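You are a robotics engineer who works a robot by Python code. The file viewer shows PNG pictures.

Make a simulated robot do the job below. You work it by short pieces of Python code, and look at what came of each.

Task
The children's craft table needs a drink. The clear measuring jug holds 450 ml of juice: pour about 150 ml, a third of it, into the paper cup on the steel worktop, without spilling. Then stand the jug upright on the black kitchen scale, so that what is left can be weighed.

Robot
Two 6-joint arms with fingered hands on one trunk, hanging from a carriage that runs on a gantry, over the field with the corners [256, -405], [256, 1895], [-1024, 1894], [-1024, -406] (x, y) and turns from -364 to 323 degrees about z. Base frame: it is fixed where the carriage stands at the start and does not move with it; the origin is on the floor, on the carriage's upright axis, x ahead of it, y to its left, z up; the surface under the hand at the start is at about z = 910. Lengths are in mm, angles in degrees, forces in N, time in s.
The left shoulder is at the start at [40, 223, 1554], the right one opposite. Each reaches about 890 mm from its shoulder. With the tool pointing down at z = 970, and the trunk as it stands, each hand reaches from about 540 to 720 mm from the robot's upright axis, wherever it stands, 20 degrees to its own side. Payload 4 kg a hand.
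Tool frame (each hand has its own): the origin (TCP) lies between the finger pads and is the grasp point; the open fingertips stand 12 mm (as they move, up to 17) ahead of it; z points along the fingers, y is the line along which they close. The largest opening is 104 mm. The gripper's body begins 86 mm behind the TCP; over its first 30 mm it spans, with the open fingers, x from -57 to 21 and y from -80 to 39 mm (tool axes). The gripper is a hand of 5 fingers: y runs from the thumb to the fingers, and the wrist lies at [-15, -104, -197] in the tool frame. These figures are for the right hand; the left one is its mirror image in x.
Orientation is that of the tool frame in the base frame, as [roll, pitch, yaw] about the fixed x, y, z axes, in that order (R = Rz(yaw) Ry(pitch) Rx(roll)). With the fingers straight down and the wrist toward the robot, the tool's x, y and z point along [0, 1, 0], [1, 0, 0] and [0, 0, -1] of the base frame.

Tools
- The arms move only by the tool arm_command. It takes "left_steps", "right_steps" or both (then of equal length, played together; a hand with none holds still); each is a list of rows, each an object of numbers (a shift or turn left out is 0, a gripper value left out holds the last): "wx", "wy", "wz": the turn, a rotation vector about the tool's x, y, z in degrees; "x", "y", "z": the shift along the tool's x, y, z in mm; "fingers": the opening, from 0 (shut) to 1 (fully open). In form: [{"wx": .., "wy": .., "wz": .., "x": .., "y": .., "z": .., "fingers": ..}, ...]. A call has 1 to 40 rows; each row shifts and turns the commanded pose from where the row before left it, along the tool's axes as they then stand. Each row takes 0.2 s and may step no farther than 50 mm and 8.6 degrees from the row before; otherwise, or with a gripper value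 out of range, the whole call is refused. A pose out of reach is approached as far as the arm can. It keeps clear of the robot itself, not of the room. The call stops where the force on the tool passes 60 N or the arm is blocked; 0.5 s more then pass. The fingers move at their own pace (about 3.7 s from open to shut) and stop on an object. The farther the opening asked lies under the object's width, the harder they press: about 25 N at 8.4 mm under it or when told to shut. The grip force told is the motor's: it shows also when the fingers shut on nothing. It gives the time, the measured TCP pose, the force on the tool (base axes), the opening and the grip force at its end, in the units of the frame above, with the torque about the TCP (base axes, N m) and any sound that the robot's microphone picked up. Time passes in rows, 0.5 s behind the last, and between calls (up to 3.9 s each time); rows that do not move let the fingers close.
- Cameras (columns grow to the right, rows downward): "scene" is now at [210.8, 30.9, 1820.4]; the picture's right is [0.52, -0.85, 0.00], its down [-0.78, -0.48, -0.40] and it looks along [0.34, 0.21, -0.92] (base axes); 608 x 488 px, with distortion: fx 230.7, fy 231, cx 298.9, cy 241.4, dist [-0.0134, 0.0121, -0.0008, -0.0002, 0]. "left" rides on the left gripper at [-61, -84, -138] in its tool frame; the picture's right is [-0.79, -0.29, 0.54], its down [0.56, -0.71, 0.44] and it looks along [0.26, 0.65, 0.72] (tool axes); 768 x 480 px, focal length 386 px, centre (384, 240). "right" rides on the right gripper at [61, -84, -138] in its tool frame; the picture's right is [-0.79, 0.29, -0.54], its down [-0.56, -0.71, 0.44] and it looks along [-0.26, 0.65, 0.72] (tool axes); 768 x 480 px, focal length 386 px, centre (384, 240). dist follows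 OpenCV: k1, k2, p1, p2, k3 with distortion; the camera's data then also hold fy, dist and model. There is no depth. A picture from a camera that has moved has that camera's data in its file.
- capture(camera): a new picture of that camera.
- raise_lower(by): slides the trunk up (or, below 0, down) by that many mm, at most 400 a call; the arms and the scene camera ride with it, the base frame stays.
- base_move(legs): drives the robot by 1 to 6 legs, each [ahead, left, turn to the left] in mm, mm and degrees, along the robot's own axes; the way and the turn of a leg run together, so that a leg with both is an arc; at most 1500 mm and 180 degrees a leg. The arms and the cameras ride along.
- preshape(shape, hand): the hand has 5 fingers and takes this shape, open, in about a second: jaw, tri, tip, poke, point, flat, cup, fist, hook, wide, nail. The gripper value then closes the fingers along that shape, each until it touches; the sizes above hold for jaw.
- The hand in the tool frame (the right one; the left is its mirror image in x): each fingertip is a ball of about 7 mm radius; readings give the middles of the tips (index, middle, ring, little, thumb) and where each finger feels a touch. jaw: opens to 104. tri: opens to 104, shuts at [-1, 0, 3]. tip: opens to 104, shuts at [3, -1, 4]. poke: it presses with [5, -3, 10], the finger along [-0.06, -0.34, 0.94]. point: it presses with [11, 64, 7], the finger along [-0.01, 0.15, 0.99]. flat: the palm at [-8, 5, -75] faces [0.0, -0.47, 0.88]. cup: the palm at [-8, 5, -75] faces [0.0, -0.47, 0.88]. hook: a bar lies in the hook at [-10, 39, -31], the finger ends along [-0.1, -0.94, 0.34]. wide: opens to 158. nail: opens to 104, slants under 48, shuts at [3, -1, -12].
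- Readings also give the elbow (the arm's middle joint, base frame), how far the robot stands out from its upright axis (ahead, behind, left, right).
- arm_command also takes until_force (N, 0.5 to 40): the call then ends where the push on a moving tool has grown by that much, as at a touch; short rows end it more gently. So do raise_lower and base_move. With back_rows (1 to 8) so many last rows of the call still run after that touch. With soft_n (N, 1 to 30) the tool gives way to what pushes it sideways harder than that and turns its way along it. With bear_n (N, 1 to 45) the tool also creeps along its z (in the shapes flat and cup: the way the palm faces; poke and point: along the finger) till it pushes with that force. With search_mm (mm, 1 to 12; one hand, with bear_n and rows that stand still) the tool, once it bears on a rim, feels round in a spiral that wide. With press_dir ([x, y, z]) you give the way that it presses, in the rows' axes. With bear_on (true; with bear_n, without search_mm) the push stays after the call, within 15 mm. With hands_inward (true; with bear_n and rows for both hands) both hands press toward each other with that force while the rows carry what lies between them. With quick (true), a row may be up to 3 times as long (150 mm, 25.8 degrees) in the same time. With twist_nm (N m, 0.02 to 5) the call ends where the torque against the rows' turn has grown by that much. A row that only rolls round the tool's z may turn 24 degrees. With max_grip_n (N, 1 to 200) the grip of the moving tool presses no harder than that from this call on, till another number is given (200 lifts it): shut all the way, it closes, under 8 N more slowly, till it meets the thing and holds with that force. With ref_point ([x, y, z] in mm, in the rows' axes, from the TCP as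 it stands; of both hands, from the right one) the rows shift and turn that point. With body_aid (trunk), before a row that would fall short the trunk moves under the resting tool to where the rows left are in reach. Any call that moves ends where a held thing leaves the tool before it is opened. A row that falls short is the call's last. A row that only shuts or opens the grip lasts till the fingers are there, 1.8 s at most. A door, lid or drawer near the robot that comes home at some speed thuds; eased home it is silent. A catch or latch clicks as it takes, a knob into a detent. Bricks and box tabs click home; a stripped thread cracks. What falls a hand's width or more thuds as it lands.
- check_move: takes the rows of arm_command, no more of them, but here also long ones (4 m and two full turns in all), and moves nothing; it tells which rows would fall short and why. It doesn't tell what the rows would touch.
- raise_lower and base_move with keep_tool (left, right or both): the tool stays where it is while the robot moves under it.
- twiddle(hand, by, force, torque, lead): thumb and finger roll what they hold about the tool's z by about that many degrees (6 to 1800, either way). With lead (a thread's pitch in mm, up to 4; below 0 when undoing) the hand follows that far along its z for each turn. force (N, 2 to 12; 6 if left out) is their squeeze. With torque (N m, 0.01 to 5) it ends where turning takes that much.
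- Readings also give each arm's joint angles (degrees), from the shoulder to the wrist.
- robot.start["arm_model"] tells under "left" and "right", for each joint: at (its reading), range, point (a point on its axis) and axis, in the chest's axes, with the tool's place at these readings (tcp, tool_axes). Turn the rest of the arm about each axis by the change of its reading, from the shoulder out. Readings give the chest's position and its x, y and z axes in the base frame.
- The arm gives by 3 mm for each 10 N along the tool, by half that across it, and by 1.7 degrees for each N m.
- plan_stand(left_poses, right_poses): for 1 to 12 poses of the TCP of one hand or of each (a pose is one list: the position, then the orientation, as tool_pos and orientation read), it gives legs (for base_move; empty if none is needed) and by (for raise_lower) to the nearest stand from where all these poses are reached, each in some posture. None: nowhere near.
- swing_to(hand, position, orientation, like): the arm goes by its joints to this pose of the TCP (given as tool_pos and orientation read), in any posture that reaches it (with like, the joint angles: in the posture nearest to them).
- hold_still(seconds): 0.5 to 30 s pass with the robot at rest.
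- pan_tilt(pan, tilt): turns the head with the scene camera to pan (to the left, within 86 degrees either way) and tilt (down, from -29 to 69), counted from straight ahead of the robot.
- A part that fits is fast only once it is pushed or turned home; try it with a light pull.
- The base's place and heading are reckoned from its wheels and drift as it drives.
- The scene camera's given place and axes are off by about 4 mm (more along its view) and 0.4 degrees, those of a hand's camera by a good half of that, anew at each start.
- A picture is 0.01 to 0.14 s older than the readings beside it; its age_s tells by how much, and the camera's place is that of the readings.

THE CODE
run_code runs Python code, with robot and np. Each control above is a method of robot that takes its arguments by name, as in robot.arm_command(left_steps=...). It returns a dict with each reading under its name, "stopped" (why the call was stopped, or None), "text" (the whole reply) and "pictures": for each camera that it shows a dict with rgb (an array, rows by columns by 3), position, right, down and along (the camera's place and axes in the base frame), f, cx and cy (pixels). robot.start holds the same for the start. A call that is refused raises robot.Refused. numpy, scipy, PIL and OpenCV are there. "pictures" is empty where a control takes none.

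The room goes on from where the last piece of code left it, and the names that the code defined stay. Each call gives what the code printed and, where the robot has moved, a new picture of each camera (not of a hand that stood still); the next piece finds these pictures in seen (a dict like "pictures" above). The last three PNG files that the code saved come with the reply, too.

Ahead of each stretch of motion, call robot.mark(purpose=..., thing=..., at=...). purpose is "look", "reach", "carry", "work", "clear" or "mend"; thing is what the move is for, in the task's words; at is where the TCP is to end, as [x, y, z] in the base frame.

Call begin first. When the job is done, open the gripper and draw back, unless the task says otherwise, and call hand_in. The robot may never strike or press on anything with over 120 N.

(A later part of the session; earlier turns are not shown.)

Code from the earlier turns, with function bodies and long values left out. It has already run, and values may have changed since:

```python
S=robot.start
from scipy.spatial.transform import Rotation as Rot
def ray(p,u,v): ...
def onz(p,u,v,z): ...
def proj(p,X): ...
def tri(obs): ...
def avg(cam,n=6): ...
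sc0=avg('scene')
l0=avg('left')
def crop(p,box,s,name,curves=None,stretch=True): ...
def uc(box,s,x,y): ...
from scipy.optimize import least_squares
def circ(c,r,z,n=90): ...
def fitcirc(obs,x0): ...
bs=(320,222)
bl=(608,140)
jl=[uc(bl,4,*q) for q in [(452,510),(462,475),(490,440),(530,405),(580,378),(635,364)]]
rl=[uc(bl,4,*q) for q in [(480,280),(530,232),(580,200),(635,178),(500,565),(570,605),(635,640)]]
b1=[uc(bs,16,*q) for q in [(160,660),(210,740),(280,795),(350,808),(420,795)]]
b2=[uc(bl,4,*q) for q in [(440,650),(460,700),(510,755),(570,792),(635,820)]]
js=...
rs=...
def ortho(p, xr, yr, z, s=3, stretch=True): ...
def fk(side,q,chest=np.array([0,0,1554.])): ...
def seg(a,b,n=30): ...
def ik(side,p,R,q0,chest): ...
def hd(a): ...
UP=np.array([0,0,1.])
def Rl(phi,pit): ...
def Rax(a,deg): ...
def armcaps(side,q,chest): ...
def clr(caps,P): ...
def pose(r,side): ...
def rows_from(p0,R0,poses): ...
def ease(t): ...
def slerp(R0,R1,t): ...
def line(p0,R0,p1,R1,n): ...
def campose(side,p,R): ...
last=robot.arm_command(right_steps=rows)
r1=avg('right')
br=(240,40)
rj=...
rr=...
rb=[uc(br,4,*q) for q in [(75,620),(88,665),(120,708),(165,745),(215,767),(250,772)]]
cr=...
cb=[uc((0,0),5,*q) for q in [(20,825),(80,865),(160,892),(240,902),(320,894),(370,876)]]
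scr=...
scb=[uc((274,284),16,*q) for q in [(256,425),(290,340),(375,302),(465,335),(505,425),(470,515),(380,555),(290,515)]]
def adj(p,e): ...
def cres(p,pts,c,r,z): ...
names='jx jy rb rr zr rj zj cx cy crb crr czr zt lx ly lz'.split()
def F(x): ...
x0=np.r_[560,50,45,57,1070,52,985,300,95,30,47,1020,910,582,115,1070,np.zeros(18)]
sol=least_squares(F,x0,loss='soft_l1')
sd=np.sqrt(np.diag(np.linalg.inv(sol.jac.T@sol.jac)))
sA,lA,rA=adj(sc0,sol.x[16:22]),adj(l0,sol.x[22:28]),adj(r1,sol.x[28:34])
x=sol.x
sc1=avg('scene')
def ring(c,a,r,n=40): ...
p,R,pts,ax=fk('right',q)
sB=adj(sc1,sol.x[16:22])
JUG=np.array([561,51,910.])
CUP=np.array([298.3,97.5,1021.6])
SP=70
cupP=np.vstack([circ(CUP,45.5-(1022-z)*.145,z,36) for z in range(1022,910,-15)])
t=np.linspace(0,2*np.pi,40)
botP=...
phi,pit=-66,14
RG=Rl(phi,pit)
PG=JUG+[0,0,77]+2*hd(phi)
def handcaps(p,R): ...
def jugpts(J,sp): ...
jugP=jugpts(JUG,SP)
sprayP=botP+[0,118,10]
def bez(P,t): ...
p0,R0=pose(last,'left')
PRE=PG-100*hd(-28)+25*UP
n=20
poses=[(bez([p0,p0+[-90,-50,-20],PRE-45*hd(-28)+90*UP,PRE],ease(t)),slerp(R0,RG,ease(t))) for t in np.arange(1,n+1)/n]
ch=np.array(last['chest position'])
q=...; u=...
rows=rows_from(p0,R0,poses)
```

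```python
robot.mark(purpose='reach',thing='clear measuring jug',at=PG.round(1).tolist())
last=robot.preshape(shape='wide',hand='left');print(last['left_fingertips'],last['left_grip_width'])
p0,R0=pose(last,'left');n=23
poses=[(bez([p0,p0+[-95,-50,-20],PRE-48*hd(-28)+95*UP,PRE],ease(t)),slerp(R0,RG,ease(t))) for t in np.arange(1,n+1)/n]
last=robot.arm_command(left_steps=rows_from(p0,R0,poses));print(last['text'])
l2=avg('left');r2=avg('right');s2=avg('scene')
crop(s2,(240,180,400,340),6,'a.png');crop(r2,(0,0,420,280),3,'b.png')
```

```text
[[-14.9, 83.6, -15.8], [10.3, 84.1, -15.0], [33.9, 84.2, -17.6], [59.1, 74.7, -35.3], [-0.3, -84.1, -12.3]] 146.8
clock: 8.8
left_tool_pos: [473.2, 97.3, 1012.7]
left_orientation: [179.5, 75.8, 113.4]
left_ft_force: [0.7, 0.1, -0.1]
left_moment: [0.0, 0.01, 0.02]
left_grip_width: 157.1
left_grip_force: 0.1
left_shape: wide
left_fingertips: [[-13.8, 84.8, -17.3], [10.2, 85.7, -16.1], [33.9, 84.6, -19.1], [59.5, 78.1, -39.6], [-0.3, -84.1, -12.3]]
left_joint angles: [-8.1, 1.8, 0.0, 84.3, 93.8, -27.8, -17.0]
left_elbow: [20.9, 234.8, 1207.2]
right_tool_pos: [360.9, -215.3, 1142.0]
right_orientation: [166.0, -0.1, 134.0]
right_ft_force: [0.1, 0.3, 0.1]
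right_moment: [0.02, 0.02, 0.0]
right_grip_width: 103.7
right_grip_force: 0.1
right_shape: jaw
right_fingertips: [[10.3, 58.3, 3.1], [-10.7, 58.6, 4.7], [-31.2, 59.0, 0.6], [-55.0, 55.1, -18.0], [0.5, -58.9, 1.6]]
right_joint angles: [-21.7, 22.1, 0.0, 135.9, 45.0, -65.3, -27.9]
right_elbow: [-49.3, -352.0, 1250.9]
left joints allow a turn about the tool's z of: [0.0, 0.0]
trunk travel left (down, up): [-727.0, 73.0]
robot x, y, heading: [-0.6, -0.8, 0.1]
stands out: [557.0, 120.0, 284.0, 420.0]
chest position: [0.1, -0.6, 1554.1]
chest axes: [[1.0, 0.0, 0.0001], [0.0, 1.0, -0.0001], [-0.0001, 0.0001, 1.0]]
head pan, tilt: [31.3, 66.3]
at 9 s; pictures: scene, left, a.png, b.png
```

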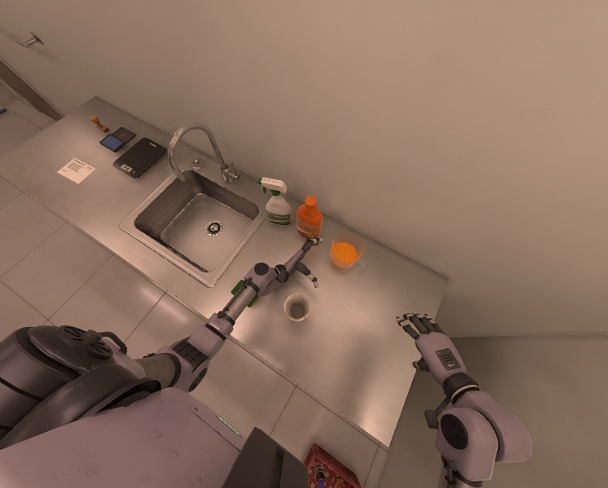

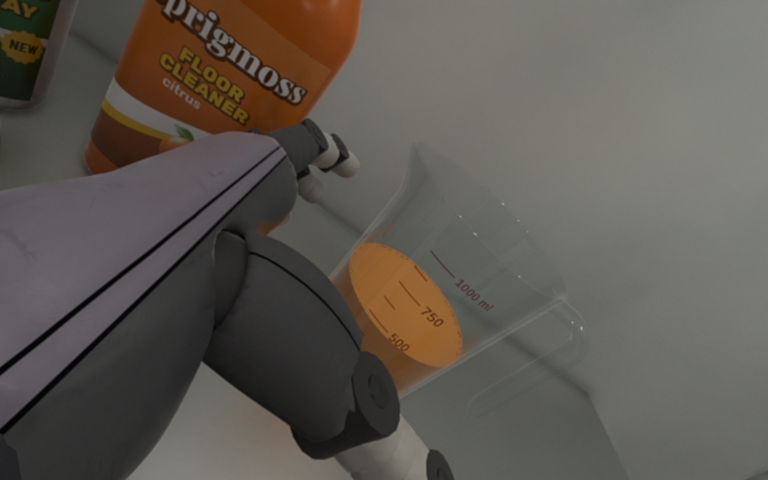

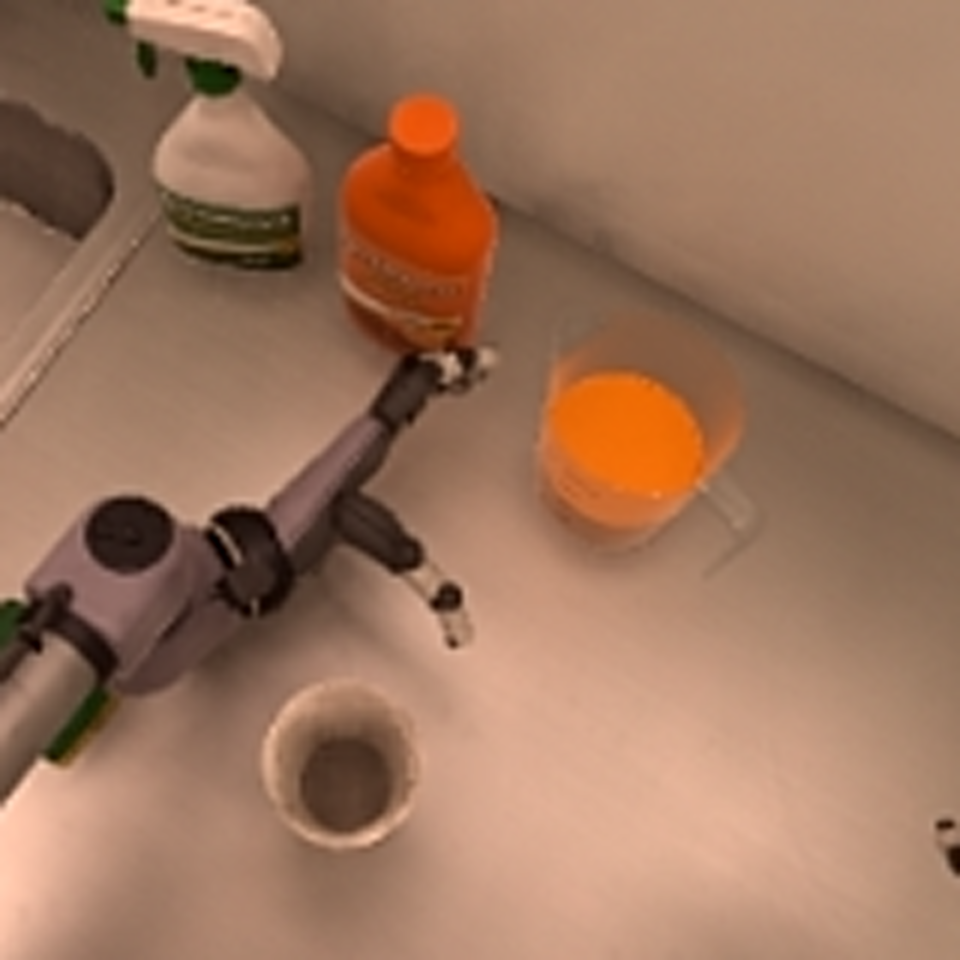

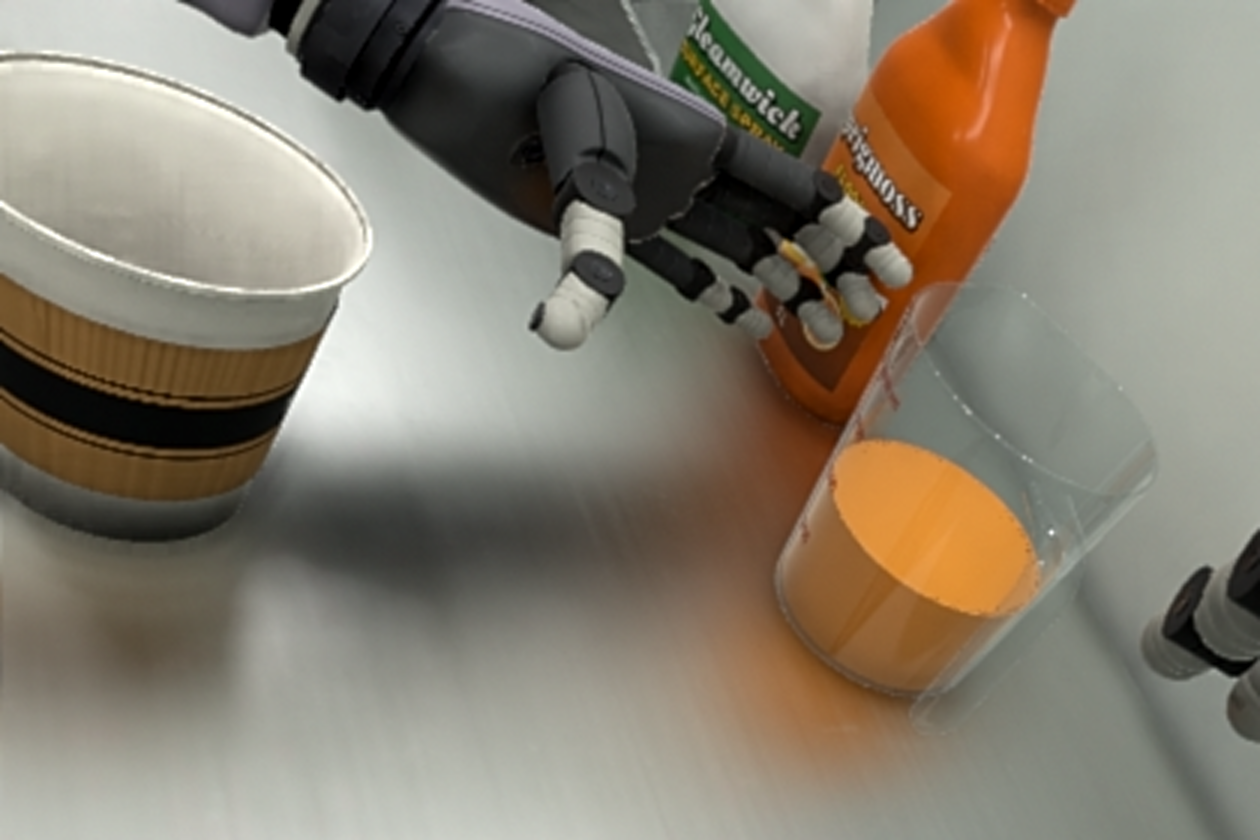

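```python
x=sol.x;lB=adj(l2,x[22:28]);p,R=pose(last,'left')
tips=np.array(last['left_fingertips'])@R.T+p
crop(lB,(300,110,610,430),3,'a.png',[circ(x[:2],x[2],x[12]),circ(x[:2],x[3],x[4]),circ(x[:2],x[5],x[6]),(JUG+68*hd(70)+146*UP)[None],tips])
crop(lB,(300,110,610,430),4,'b.png')
rB=adj(r2,x[28:34]);crop(rB,(160,40,400,200),5,'c.png',[tips])
```

```text
at 9 s; pictures: a.png, b.png, c.png
```

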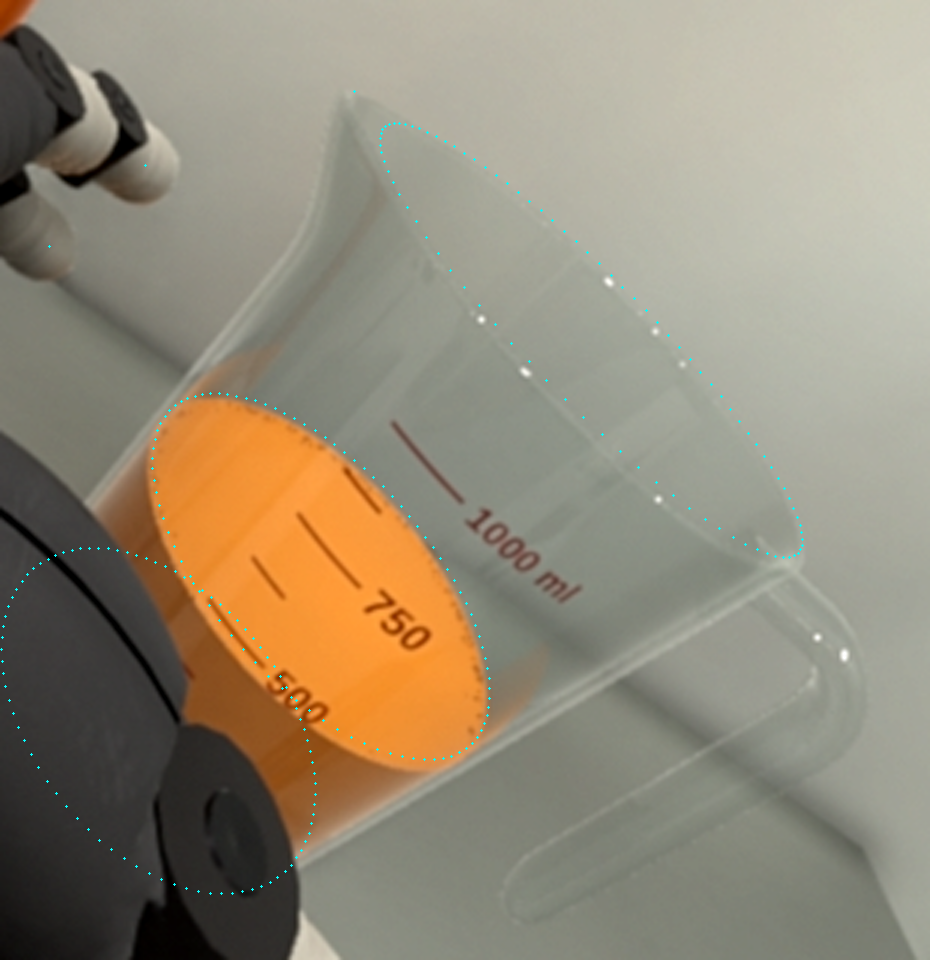

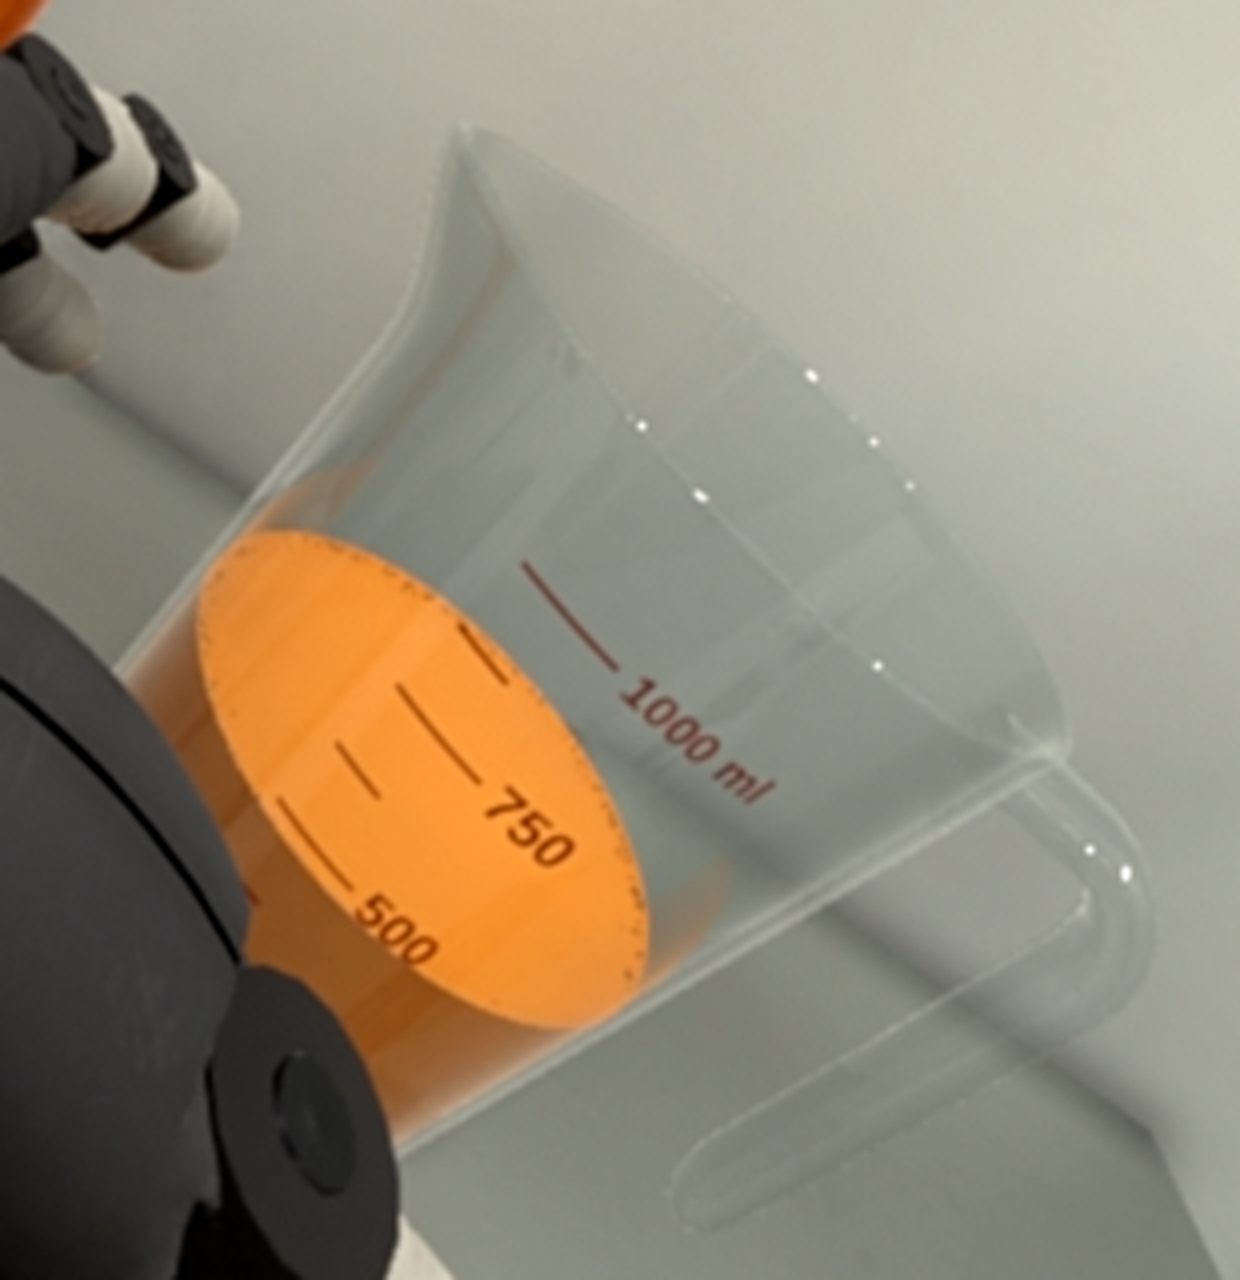

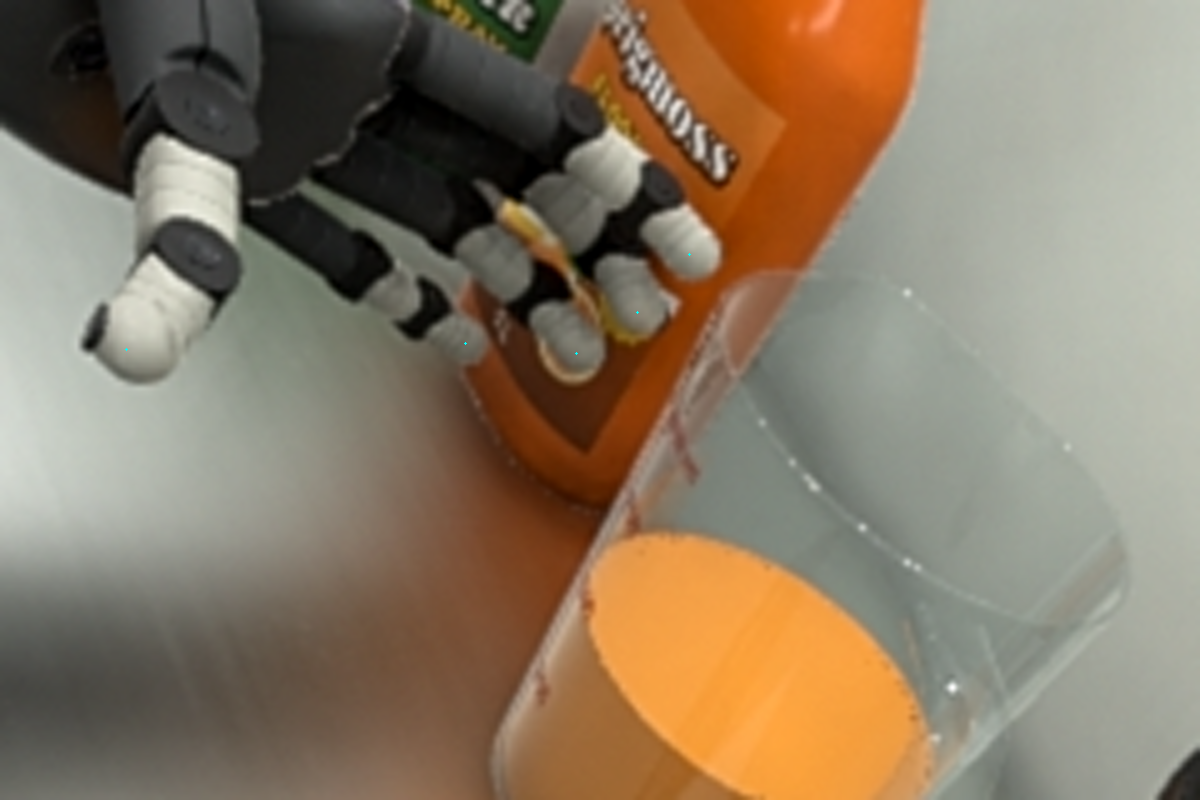

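```python
def adjc(p,e):  # errors in the camera's own axes
    B=np.stack([p['right'],p['down'],p['along']],1); return adj(p,np.r_[B@e[:3],B@e[3:6]])
b4=(300,110)
j2=[uc(b4,4,*q) for q in [(197,620),(208,568),(245,537),(295,530),(360,546),(430,588),(510,660),(580,750),(630,850),(650,930),(640,985),(610,1016),(560,1028),(490,1013),(410,968),(320,880),(250,785),(212,700)]]
r2p=[uc(b4,4,*q) for q in [(641,426),(700,496),(877,666),(811,376),(873,441),(909,486),(990,575),(1045,665),(1068,735),(990,738)]]
wall2=[uc(b4,4,*q) for q in [(118,668),(250,497),(360,360),(402,1152),(660,1005),(900,865)]]
tipsobs=[uc((160,40),5,*q) for q in [(692,252),(638,308),(576,348)]]
def F2(x):
    jx,jy,rb_,rr_,zr,rj_,zj,cx,cy,crb,crr,czr,zt,lx,ly,lz=x[:16]
    s=adj(sc0,x[16:22]);l=adjc(l0,x[22:28]);ll=adj(adjc(l2,x[22:28]),x[34:40]);r=adjc(r1,x[28:34]);J=np.array([jx,jy]);C=np.array([cx,cy])
    o=[v*.5 for v in cres(s,js,J,rj_,zj)+cres(s,rs,J,rr_,zr)+cres(s,scr,C,crr+1,czr)+cres(s,scb,C,crb,zt+6)]
    o+=cres(l,jl,J,rj_,zj)+cres(r,rj,J,rj_,zj)+cres(l,rl[1:4]+rl[6:],J,rr_,zr)+cres(r,rr,J,rr_,zr)
    o+=cres(l,b2,J,rb_,zt+1)+cres(r,rb,J,rb_,zt+1)+cres(r,cr,C,crr,czr)+cres(r,cb,C,crb,zt)
    o+=cres(ll,j2,J,rj_,zj)+cres(ll,r2p,J,rr_,zr)
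    o+=list((proj(s,[lx,ly,lz])[0]-uc(bs,16,212,172))/2)+list((proj(l,[lx,ly,lz])[0]-uc(bl,4,394,462))/4)+list(proj(ll,[lx,ly,lz])[0]-uc(b4,4,464,127))+[(lz-zr)/2]
    o+=list((proj(adjc(r2,x[28:34]),tips[:3])-tipsobs).ravel()/2)
    o=np.array(o)/0.5
    return np.r_[o,x[16:19]/.3,x[19:22]/[3,3,6],x[22:25]/.17,x[25:28]/1.7,x[28:31]/.17,x[31:34]/1.7,x[34:37]/.1,x[37:40]/.7,(zt-910)/4]
sol2=least_squares(F2,np.r_[sol.x[:16],np.zeros(24)],loss='soft_l1');sd=np.sqrt(np.diag(np.linalg.inv(sol2.jac.T@sol2.jac)))
x=sol2.x
for n,v,s in zip(names,x,sd): print(n,round(v,1),round(s,1))
print(x[16:].round(2).reshape(4,6),np.std(sol2.fun))
EL,ER,ES=x[22:28],x[28:34],x[16:22]
lB=adj(adjc(l2,EL),x[34:40])
d=x[13:15]-x[:2];print('lip',np.linalg.norm(d),np.degrees(np.arctan2(d[1],d[0])))
def oncone(p,u,v):
    d=ray(p,u,v)
    for t in np.arange(50,500,.1):
        X=p['position']+d*t
        if np.linalg.norm(X[:2]-x[:2])<x[2]+(x[3]+1-x[2])*(X[2]-x[12])/(x[4]-x[12]): return X
for n,q in [(1000,(523,563)),(1000,(618,670)),(875,(459,625)),(750,(397,685)),(750,(480,784)),(625,(336,742)),(500,(279,798)),(500,(352,889))]:
    X=oncone(lB,*uc(b4,4,*q));d=X[:2]-x[:2];print(n,round(X[2]-x[12],1),np.degrees(np.arctan2(d[1],d[0])).round(1))
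print('handle end',tri([(lB,*uc(b4,4,700,1192)),(adjc(r1,ER),*uc(br,4,283,802))]))
```

```text
jx 559.8 1.5
jy 48.8 1.1
rb 49.4 0.7
rr 58.5 0.3
zr 1055.5 1.1
rj 51.5 0.3
zj 973.9 1.4
cx 297.9 1.4
cy 95.1 1.9
crb 29.6 0.8
crr 45.3 0.4
czr 1021.4 1.4
zt 910.9 1.8
lx 585.8 3.0
ly 112.8 1.4
lz 1055.2 1.3
[[  0.09   0.22  -0.03  -0.4    0.2  -16.65]
 [ -0.12   0.07   0.04   0.92  -1.2    2.78]
 [ -0.24  -0.08  -0.34  -1.16   1.66  -2.52]
 [ -0.06  -0.03   0.02   0.5    0.05   0.32]] 0.7843629677082008
lip 69.03482649904726 67.9063410698255
1000 121.5 139.0
1000 121.5 156.8
875 108.7 139.0
750 95.5 139.0
750 95.4 156.6
625 81.9 138.7
500 68.1 138.8
500 67.9 156.3
handle end (array([528.58141728, -37.51264367, 947.09188719]), [array([ 0.1, -0.6]), array([-0.2,  0.2])])
at 9 s; pictures: none, as the robot has not moved
```

```python
JUG=np.array([559.8,48.8,910.5]);CUP=np.array([297.9,95.5,1021.4]);SP=69.7
PG=JUG+[0,0,77]+3*hd(phi)
p0,R0=pose(last,'left');n=12
poses=[]
for t in np.arange(1,n+1)/n:
    s=ease(t);p=p0+(PG-p0)*s;p[2]=PG[2]+(p0[2]-PG[2])*(1-s)**2;poses.append((p,slerp(R0,RG,s)))
rows=rows_from(p0,R0,poses)
for r_,f in zip(rows[-3:],[.94,.88,.82]): r_['fingers']=f
robot.mark(purpose='reach',thing='clear measuring jug',at=PG.round(1).tolist())
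def show(r,side='left'):
    print('stopped',r['stopped']);print('\n'.join(l for l in r['text'].split('\n') if not l.startswith(('right' if side=='left' else 'left','trunk','stands','chest axes','head'))))
last=robot.arm_command(left_steps=rows);show(last);print(PG)
l3=avg('left');r3=avg('right');s3=avg('scene')
crop(s3,(270,190,390,310),8,'a.png');crop(r3,(160,40,420,280),4,'b.png')
```

```text
stopped None
clock: 11.7
left_tool_pos: [561.2, 47.2, 988.0]
left_orientation: [-179.4, 76.2, 114.6]
left_ft_force: [-1.2, 1.4, -0.4]
left_moment: [-0.07, -0.02, -0.01]
left_grip_width: 141.2
left_grip_force: 4.3
left_shape: wide
left_fingertips: [[-12.1, 76.6, -8.5], [10.1, 73.4, -4.9], [33.6, 72.4, -8.2], [57.1, 66.0, -27.0], [0.4, -80.5, -12.0]]
left_touch: [[-14.8, 47.0, -52.4], -, -, -, [-6.8, -37.9, -45.0]]
left_joint angles: [11.3, -2.0, 0.0, 55.7, 108.4, -28.3, -36.9]
left_elbow: [137.1, 209.3, 1222.8]
left joints allow a turn about the tool's z of: [0.0, 0.0]
robot x, y, heading: [-0.6, -0.8, 0.1]
chest position: [-0.1, -0.4, 1554.1]
[561.02020993  46.05936363 987.5       ]
at 12 s; pictures: scene, left, a.png, b.png
```

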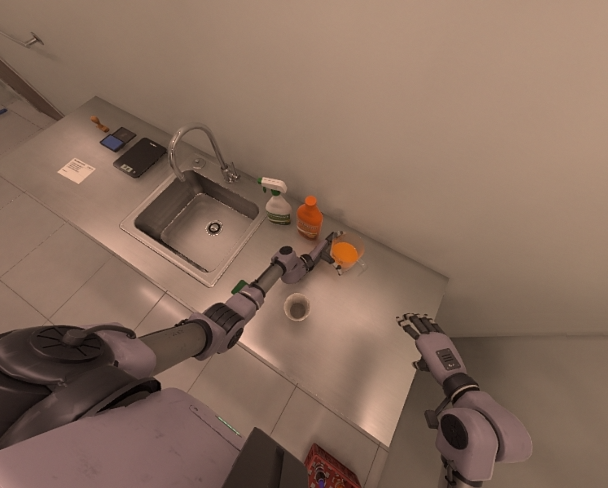

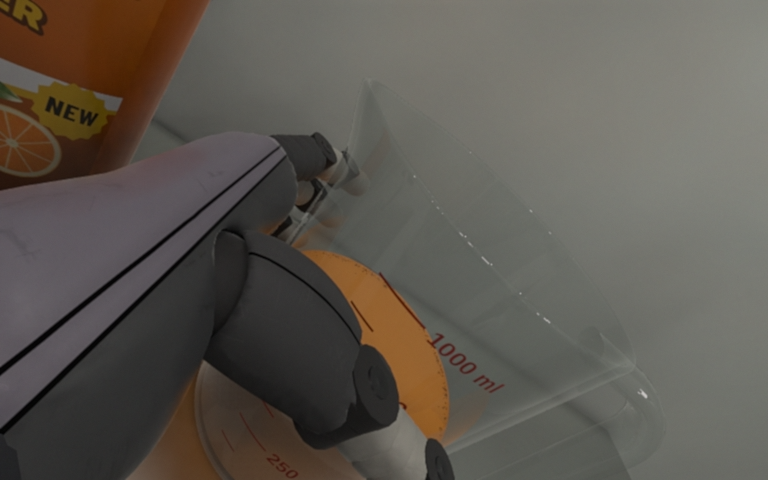

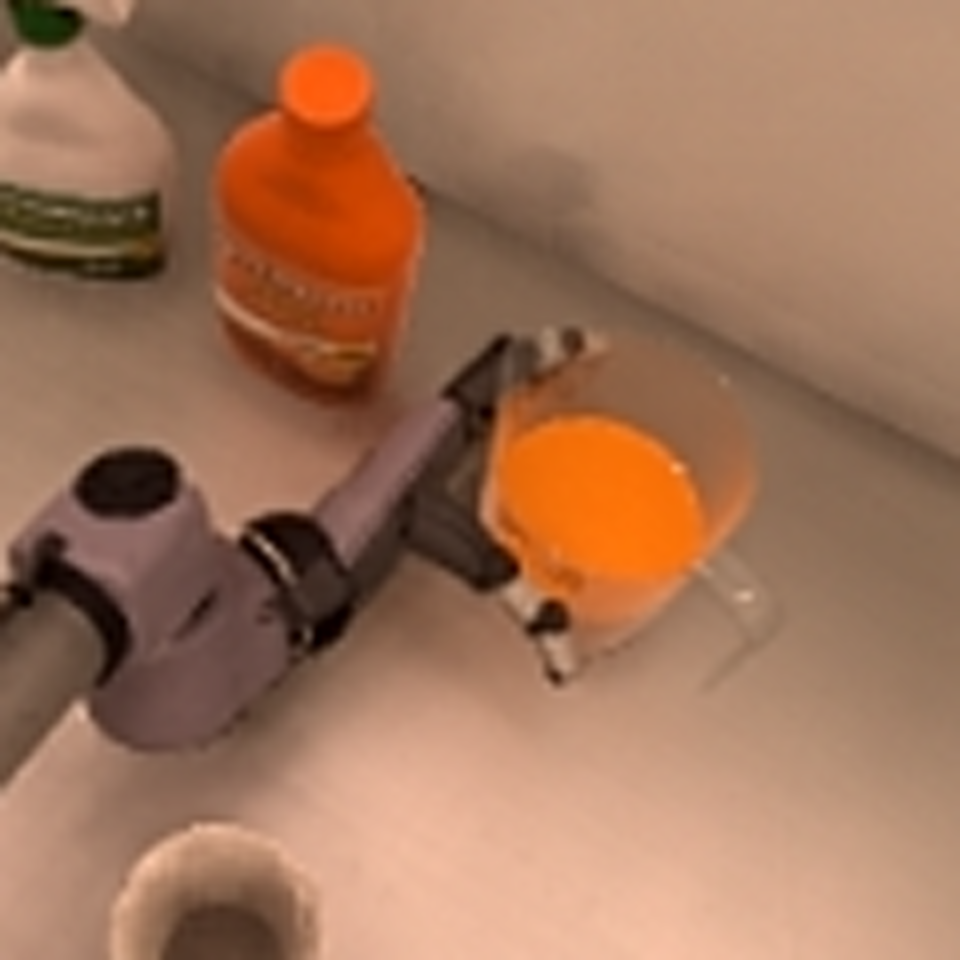

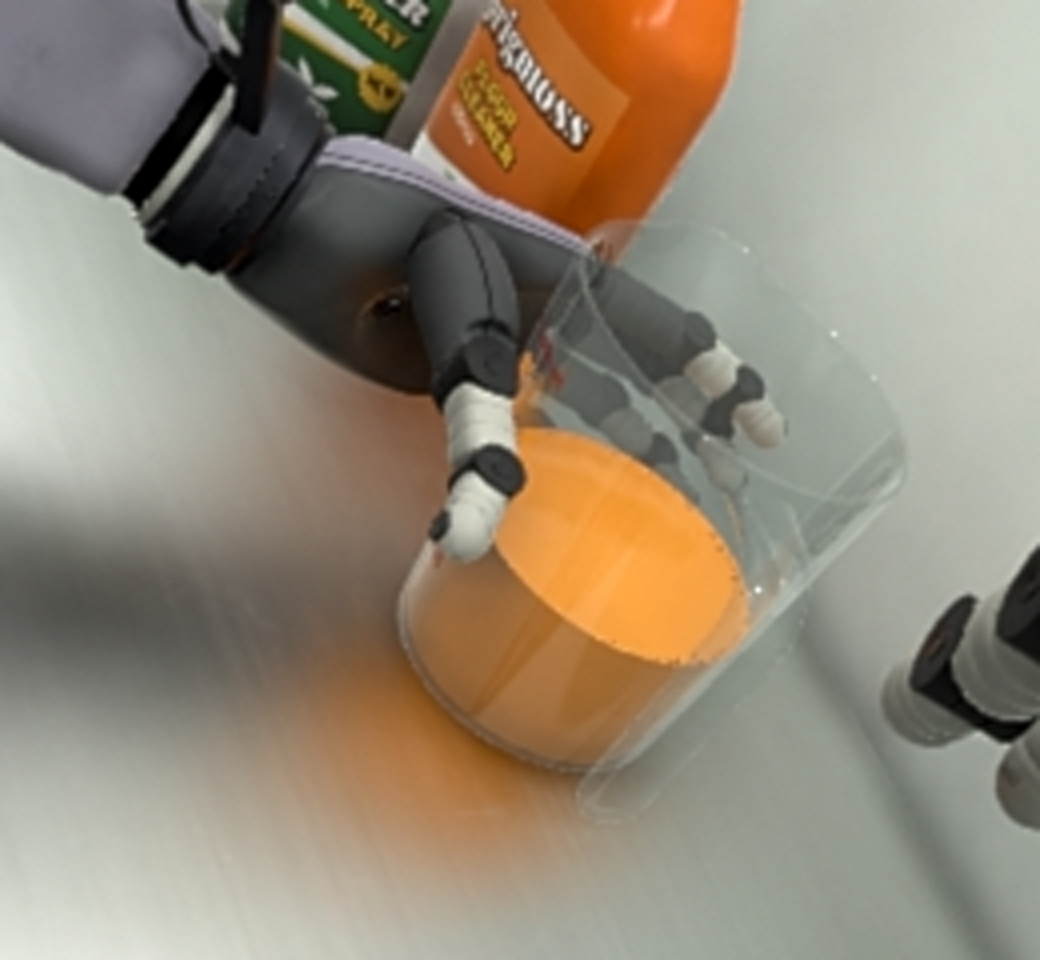

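```python
last=robot.hold_still(seconds=0.5);show(last)
p,R=pose(last,'left')
l3c=adjc(l3,EL);r3c=adjc(r3,ER)
for n,a,b in [('idx PIP',(325,148),uc((160,40),4,698,328)),('th MCP',(377,385),uc((160,40),4,490,362)),('th IP',(440,463),uc((160,40),4,497,467))]:
    X,e=tri([(l3c,*a),(r3c,*b)]);print(n,((X-p)@R).round(1),e)
x=sol2.x
crop(l3c,(170,60,680,480),2,'a.png',[circ(x[:2],x[2],x[12]),circ(x[:2],x[3],x[4]),circ(x[:2],x[5],x[6]),x[None,13:16],(p+R@[-14.8,47,-52.4])[None]])
```

```text
stopped None
clock: 12.2
left_tool_pos: [561.2, 47.3, 988.0]
left_orientation: [-179.4, 76.2, 114.6]
left_ft_force: [-1.0, 1.4, -0.1]
left_mean force: [-0.8, 1.37, -0.1]
left_moment: [-0.04, 0.02, -0.03]
left_grip_width: 135.8
left_grip_force: 5.1
left_shape: wide
left_fingertips: [[-11.3, 72.2, -4.8], [10.1, 71.9, -4.7], [32.3, 67.4, -5.1], [56.7, 62.6, -23.9], [-0.9, -75.7, -8.4]]
left_touch: [[-14.9, 45.7, -48.7], -, -, -, [-5.1, -46.1, -30.6]]
left_joint angles: [11.3, -2.0, 0.0, 55.7, 108.3, -28.3, -36.8]
left_elbow: [137.1, 209.3, 1222.8]
robot x, y, heading: [-0.6, -0.8, 0.1]
chest position: [-0.1, -0.4, 1554.1]
idx PIP [-22.3  55.5 -48.8] [array([ 0.3, -0.7]), array([-0.1,  0.1])]
th MCP [-16.2 -47.  -53.3] [array([-1. ,  1.8]), array([ 0.4, -0.2])]
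th IP [-11.3 -62.9 -24.4] [array([-2.4,  5.2]), array([ 1.2, -0.4])]
at 12 s; pictures: scene, left, a.png
```

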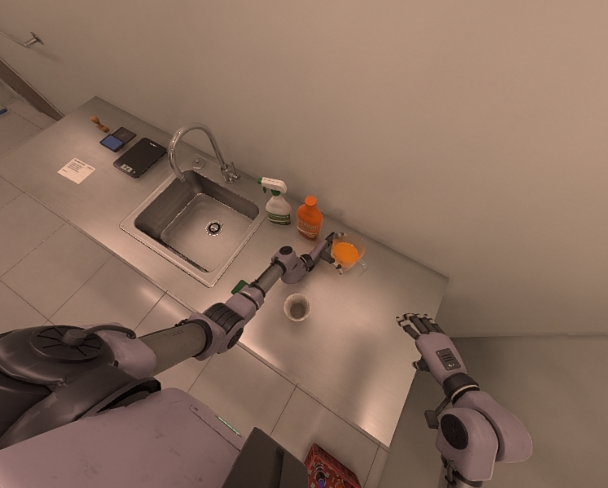

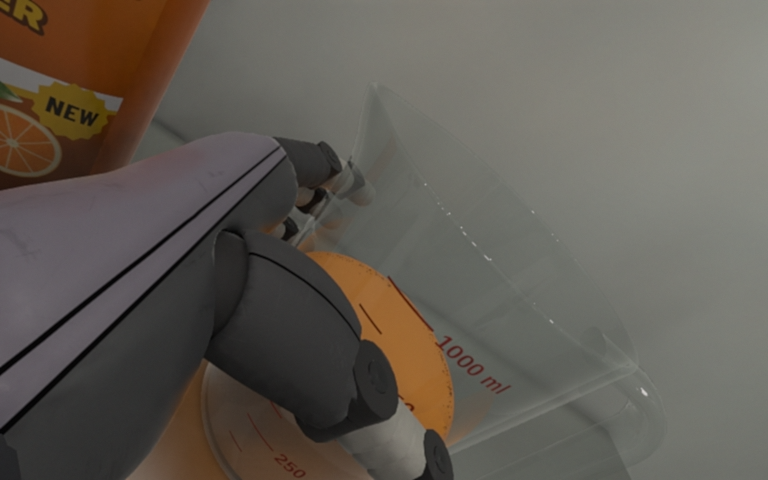

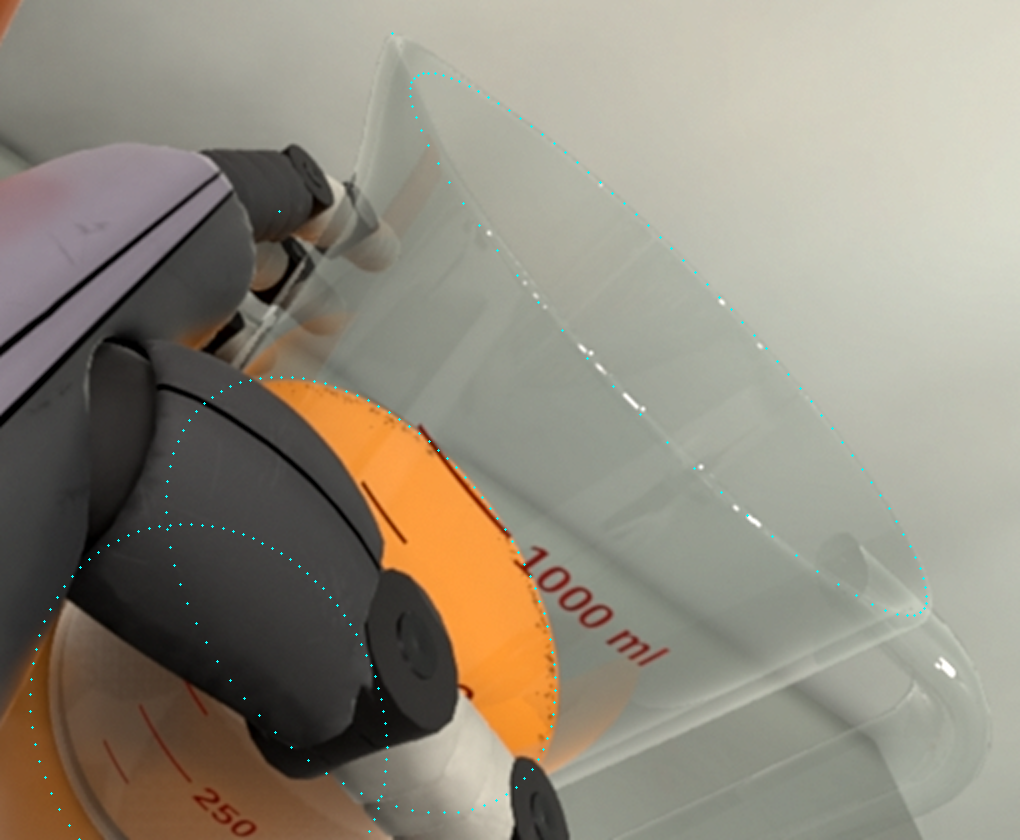

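```python
last=robot.arm_command(left_steps=[dict(fingers=f) for f in (.79,.76,.73,.70,.67,.64)]+[dict(fingers=.64)]*3);show(last)
r4=avg('right');crop(r4,(160,40,420,280),4,'b.png')
```

```text
stopped None
clock: 14.5
left_tool_pos: [561.9, 46.2, 988.1]
left_orientation: [-179.4, 76.2, 114.6]
left_ft_force: [-0.6, 2.8, 0.2]
left_mean force: [-0.3, 1.6, 0.37]
left_moment: [-0.03, 0.03, 0.01]
left_grip_width: 133.5
left_grip_force: 4.9
left_shape: wide
left_fingertips: [[-12.4, 68.1, -3.7], [10.5, 71.1, -3.1], [31.5, 65.9, -4.8], [55.9, 60.2, -23.1], [0.9, -74.6, -4.9]]
left_touch: [[-13.6, 44.0, -47.8], -, -, -, [-4.1, -42.5, -34.2]]
left_joint angles: [11.4, -2.0, 0.0, 55.6, 108.3, -28.3, -36.8]
left_elbow: [137.9, 208.8, 1224.5]
left joints allow a turn about the tool's z of: [0.0, 0.0]
robot x, y, heading: [-0.6, -0.8, 0.1]
chest position: [0.1, -0.4, 1554.1]
at 14 s; pictures: scene, b.png
```

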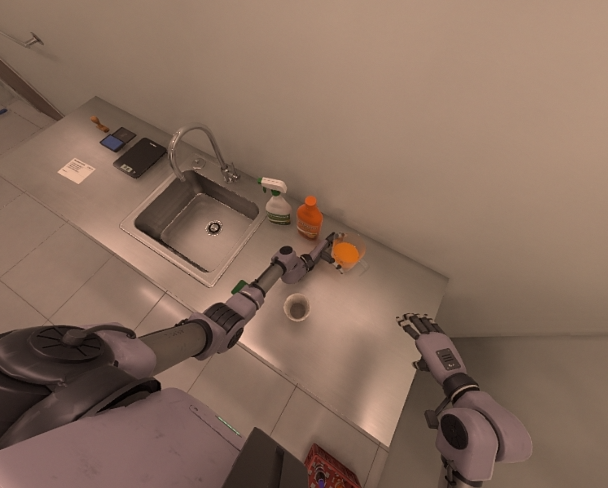

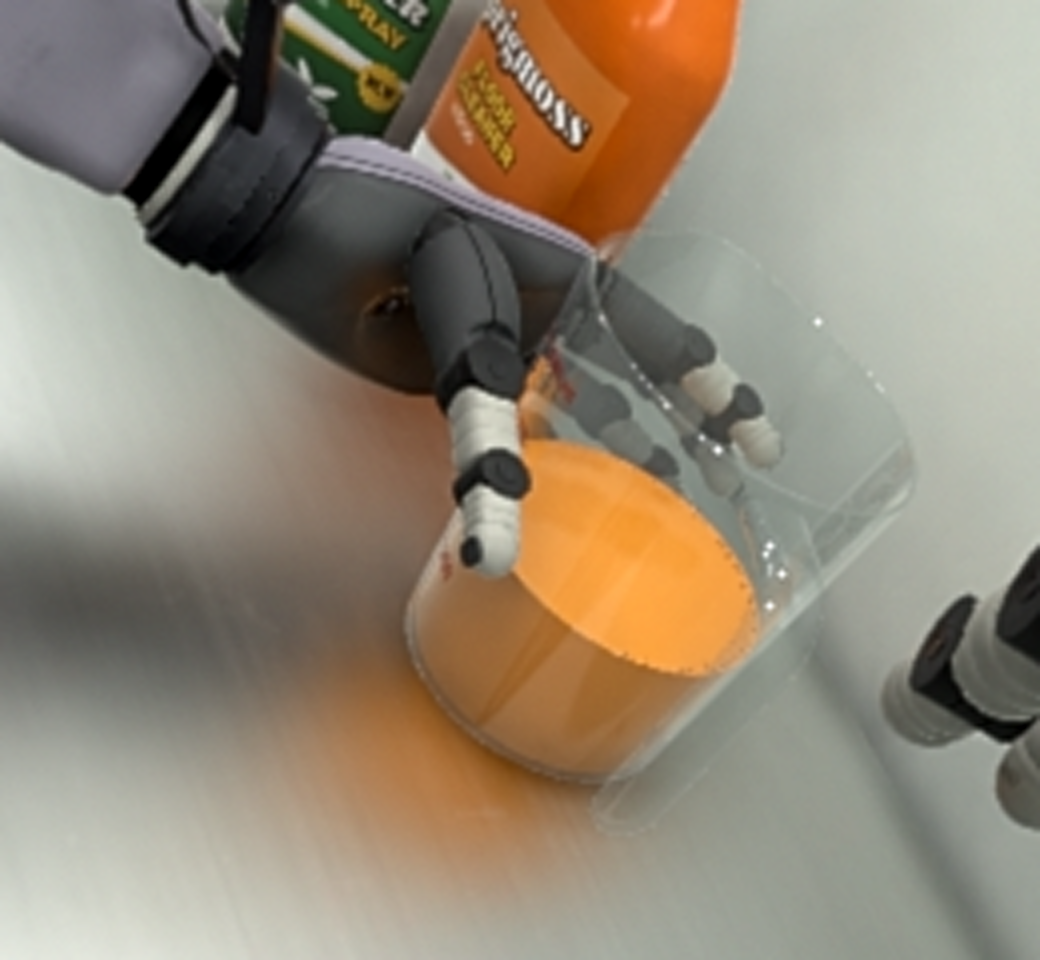

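```python
def tooltri(cam,pR,u,v,xp):
    p,R=pR;o=(cam['position']-p)@R;d=ray(cam,u,v)@R;return (o+d*(xp-o[0])/d[0]).round(1)
l0c=adjc(l0,EL)
crop(l0c,(260,130,480,480),3,'a.png')
for n,uv,xp in [('thMCP',(375,380),-16.2),('thIP',(432,437),-11.3),('iPIP',(346,190),-21),('iDIP',(373,205),-19.5)]: print(n,tooltri(l0c,pose(S,'left'),*uv,xp))
l4=adjc(avg('left'),EL)
def orange_edge(p,box,thr=None):
    a=p['rgb'].astype(float);return a
x=sol2.x
crop(l4,(170,60,680,480),2,'b.png',[circ(x[:2],x[3],x[4]),circ(x[:2],x[5],x[6]),x[None,13:16]])
r4c=adjc(r4,ER)
rj4=[uc((160,40),4,*q) for q in [(550,440),(600,452),(660,487),(715,540),(750,595),(757,635),(735,664),(690,675),(630,660),(570,625),(520,578)]]
s=least_squares(lambda c:cres(r4c,rj4,c,x[5],x[6]),x[:2]);print(s.x,s.fun.round(1))
p,R=pose(last,'left');print((np.r_[s.x,p[2]]-p)@R)
```

```text
thMCP [-16.2 -43.2 -52.6]
thIP [-11.3 -52.7 -20.2]
iPIP [-21.   38.5 -40.2]
iDIP [-19.5  52.1 -12.1]
[560.65944107  43.30377264] [ 0.2  0.3  0.8  1.2  0.4 -0.5  0.2  0.1  0.4  0.6  0.7]
[-0.5049595  -2.31194866  2.08015111]
at 14 s; pictures: a.png, b.png
```

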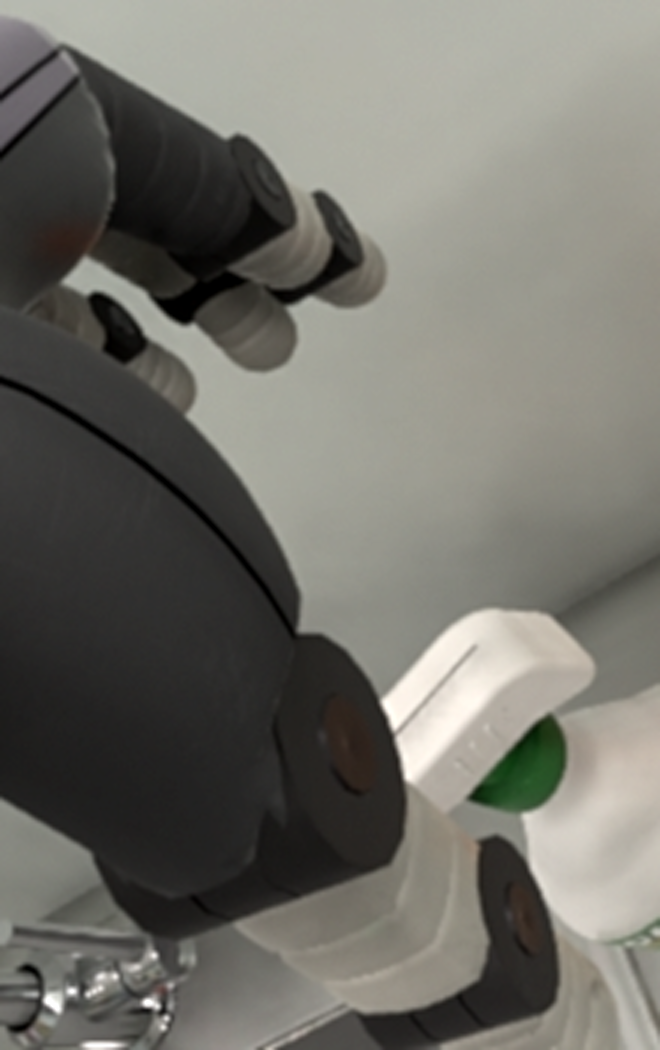

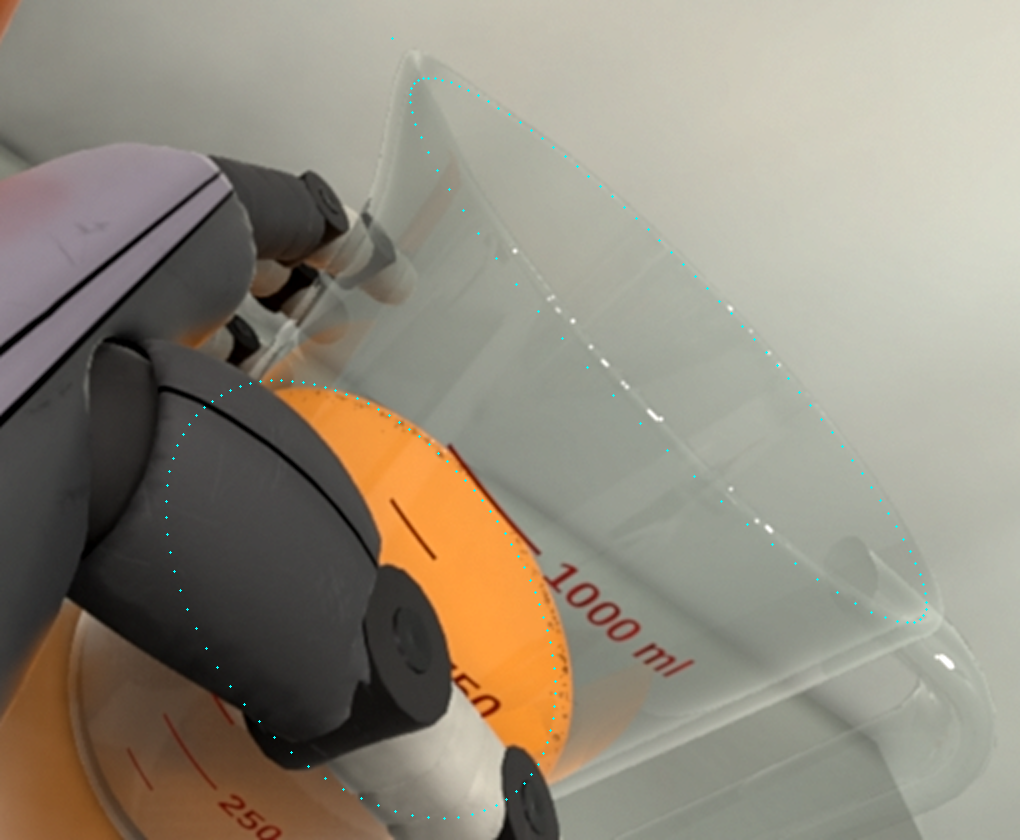

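```python
JUG=np.array([560.7,43.3,910.5]);pit=8;RG=Rl(phi,pit)
PG=JUG+[0,0,78]-18*hd(phi)+1.0*hd(phi+90)
q,e=ik('left',PG,RG,last['left_joint angles'],ch);c,u=armcaps('left',q,ch);h=handcaps(PG,RG)
print(q.round(),e,clr(c+h,cupP).min(),clr(c+h,botP).min())
assert clr(c+h,cupP).min()>20 and clr(c+h,botP).min()>10
p0,R0=pose(last,'left')
rows=rows_from(p0,R0,line(p0,R0,PG,RG,5));rows[0]['fingers']=.87
robot.mark(purpose='reach',thing='clear measuring jug',at=PG.round(1).tolist())
last=robot.arm_command(left_steps=rows+[dict(fingers=0),dict(),dict()]);show(last)
r4=avg('right');crop(r4,(160,40,420,280),4,'b.png')
```

```text
[ 14.   1.   0.  46. 126. -37. -49.] 5.072546861256219e-13 37.0 22.0
stopped None
clock: 18.7
left_tool_pos: [554.5, 59.1, 987.5]
left_orientation: [-179.4, 81.8, 114.8]
left_ft_force: [-0.8, 0.7, 0.1]
left_mean force: [-0.96, 0.81, 0.21]
left_moment: [-0.02, -0.06, 0.01]
left_grip_width: 102.8
left_grip_force: 25.2
left_shape: wide
left_fingertips: [[-11.3, 57.7, 2.3], [9.2, 56.2, 3.8], [31.0, 53.3, -0.8], [52.9, 49.1, -15.2], [0.1, -58.4, 2.0]]
left_touch: [[-11.9, 53.0, 2.3], [8.6, 50.8, 4.7], [30.0, 47.2, 0.6], -, [-1.1, -52.5, 2.0]]
left_joint angles: [14.1, 1.0, 0.0, 45.4, 126.2, -36.5, -49.6]
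left_elbow: [153.1, 227.8, 1230.4]
left joints allow a turn about the tool's z of: [0.0, 0.0]
robot x, y, heading: [-0.6, -0.8, 0.1]
chest position: [-0.1, -0.4, 1554.1]
at 19 s; pictures: scene, left, b.png
```

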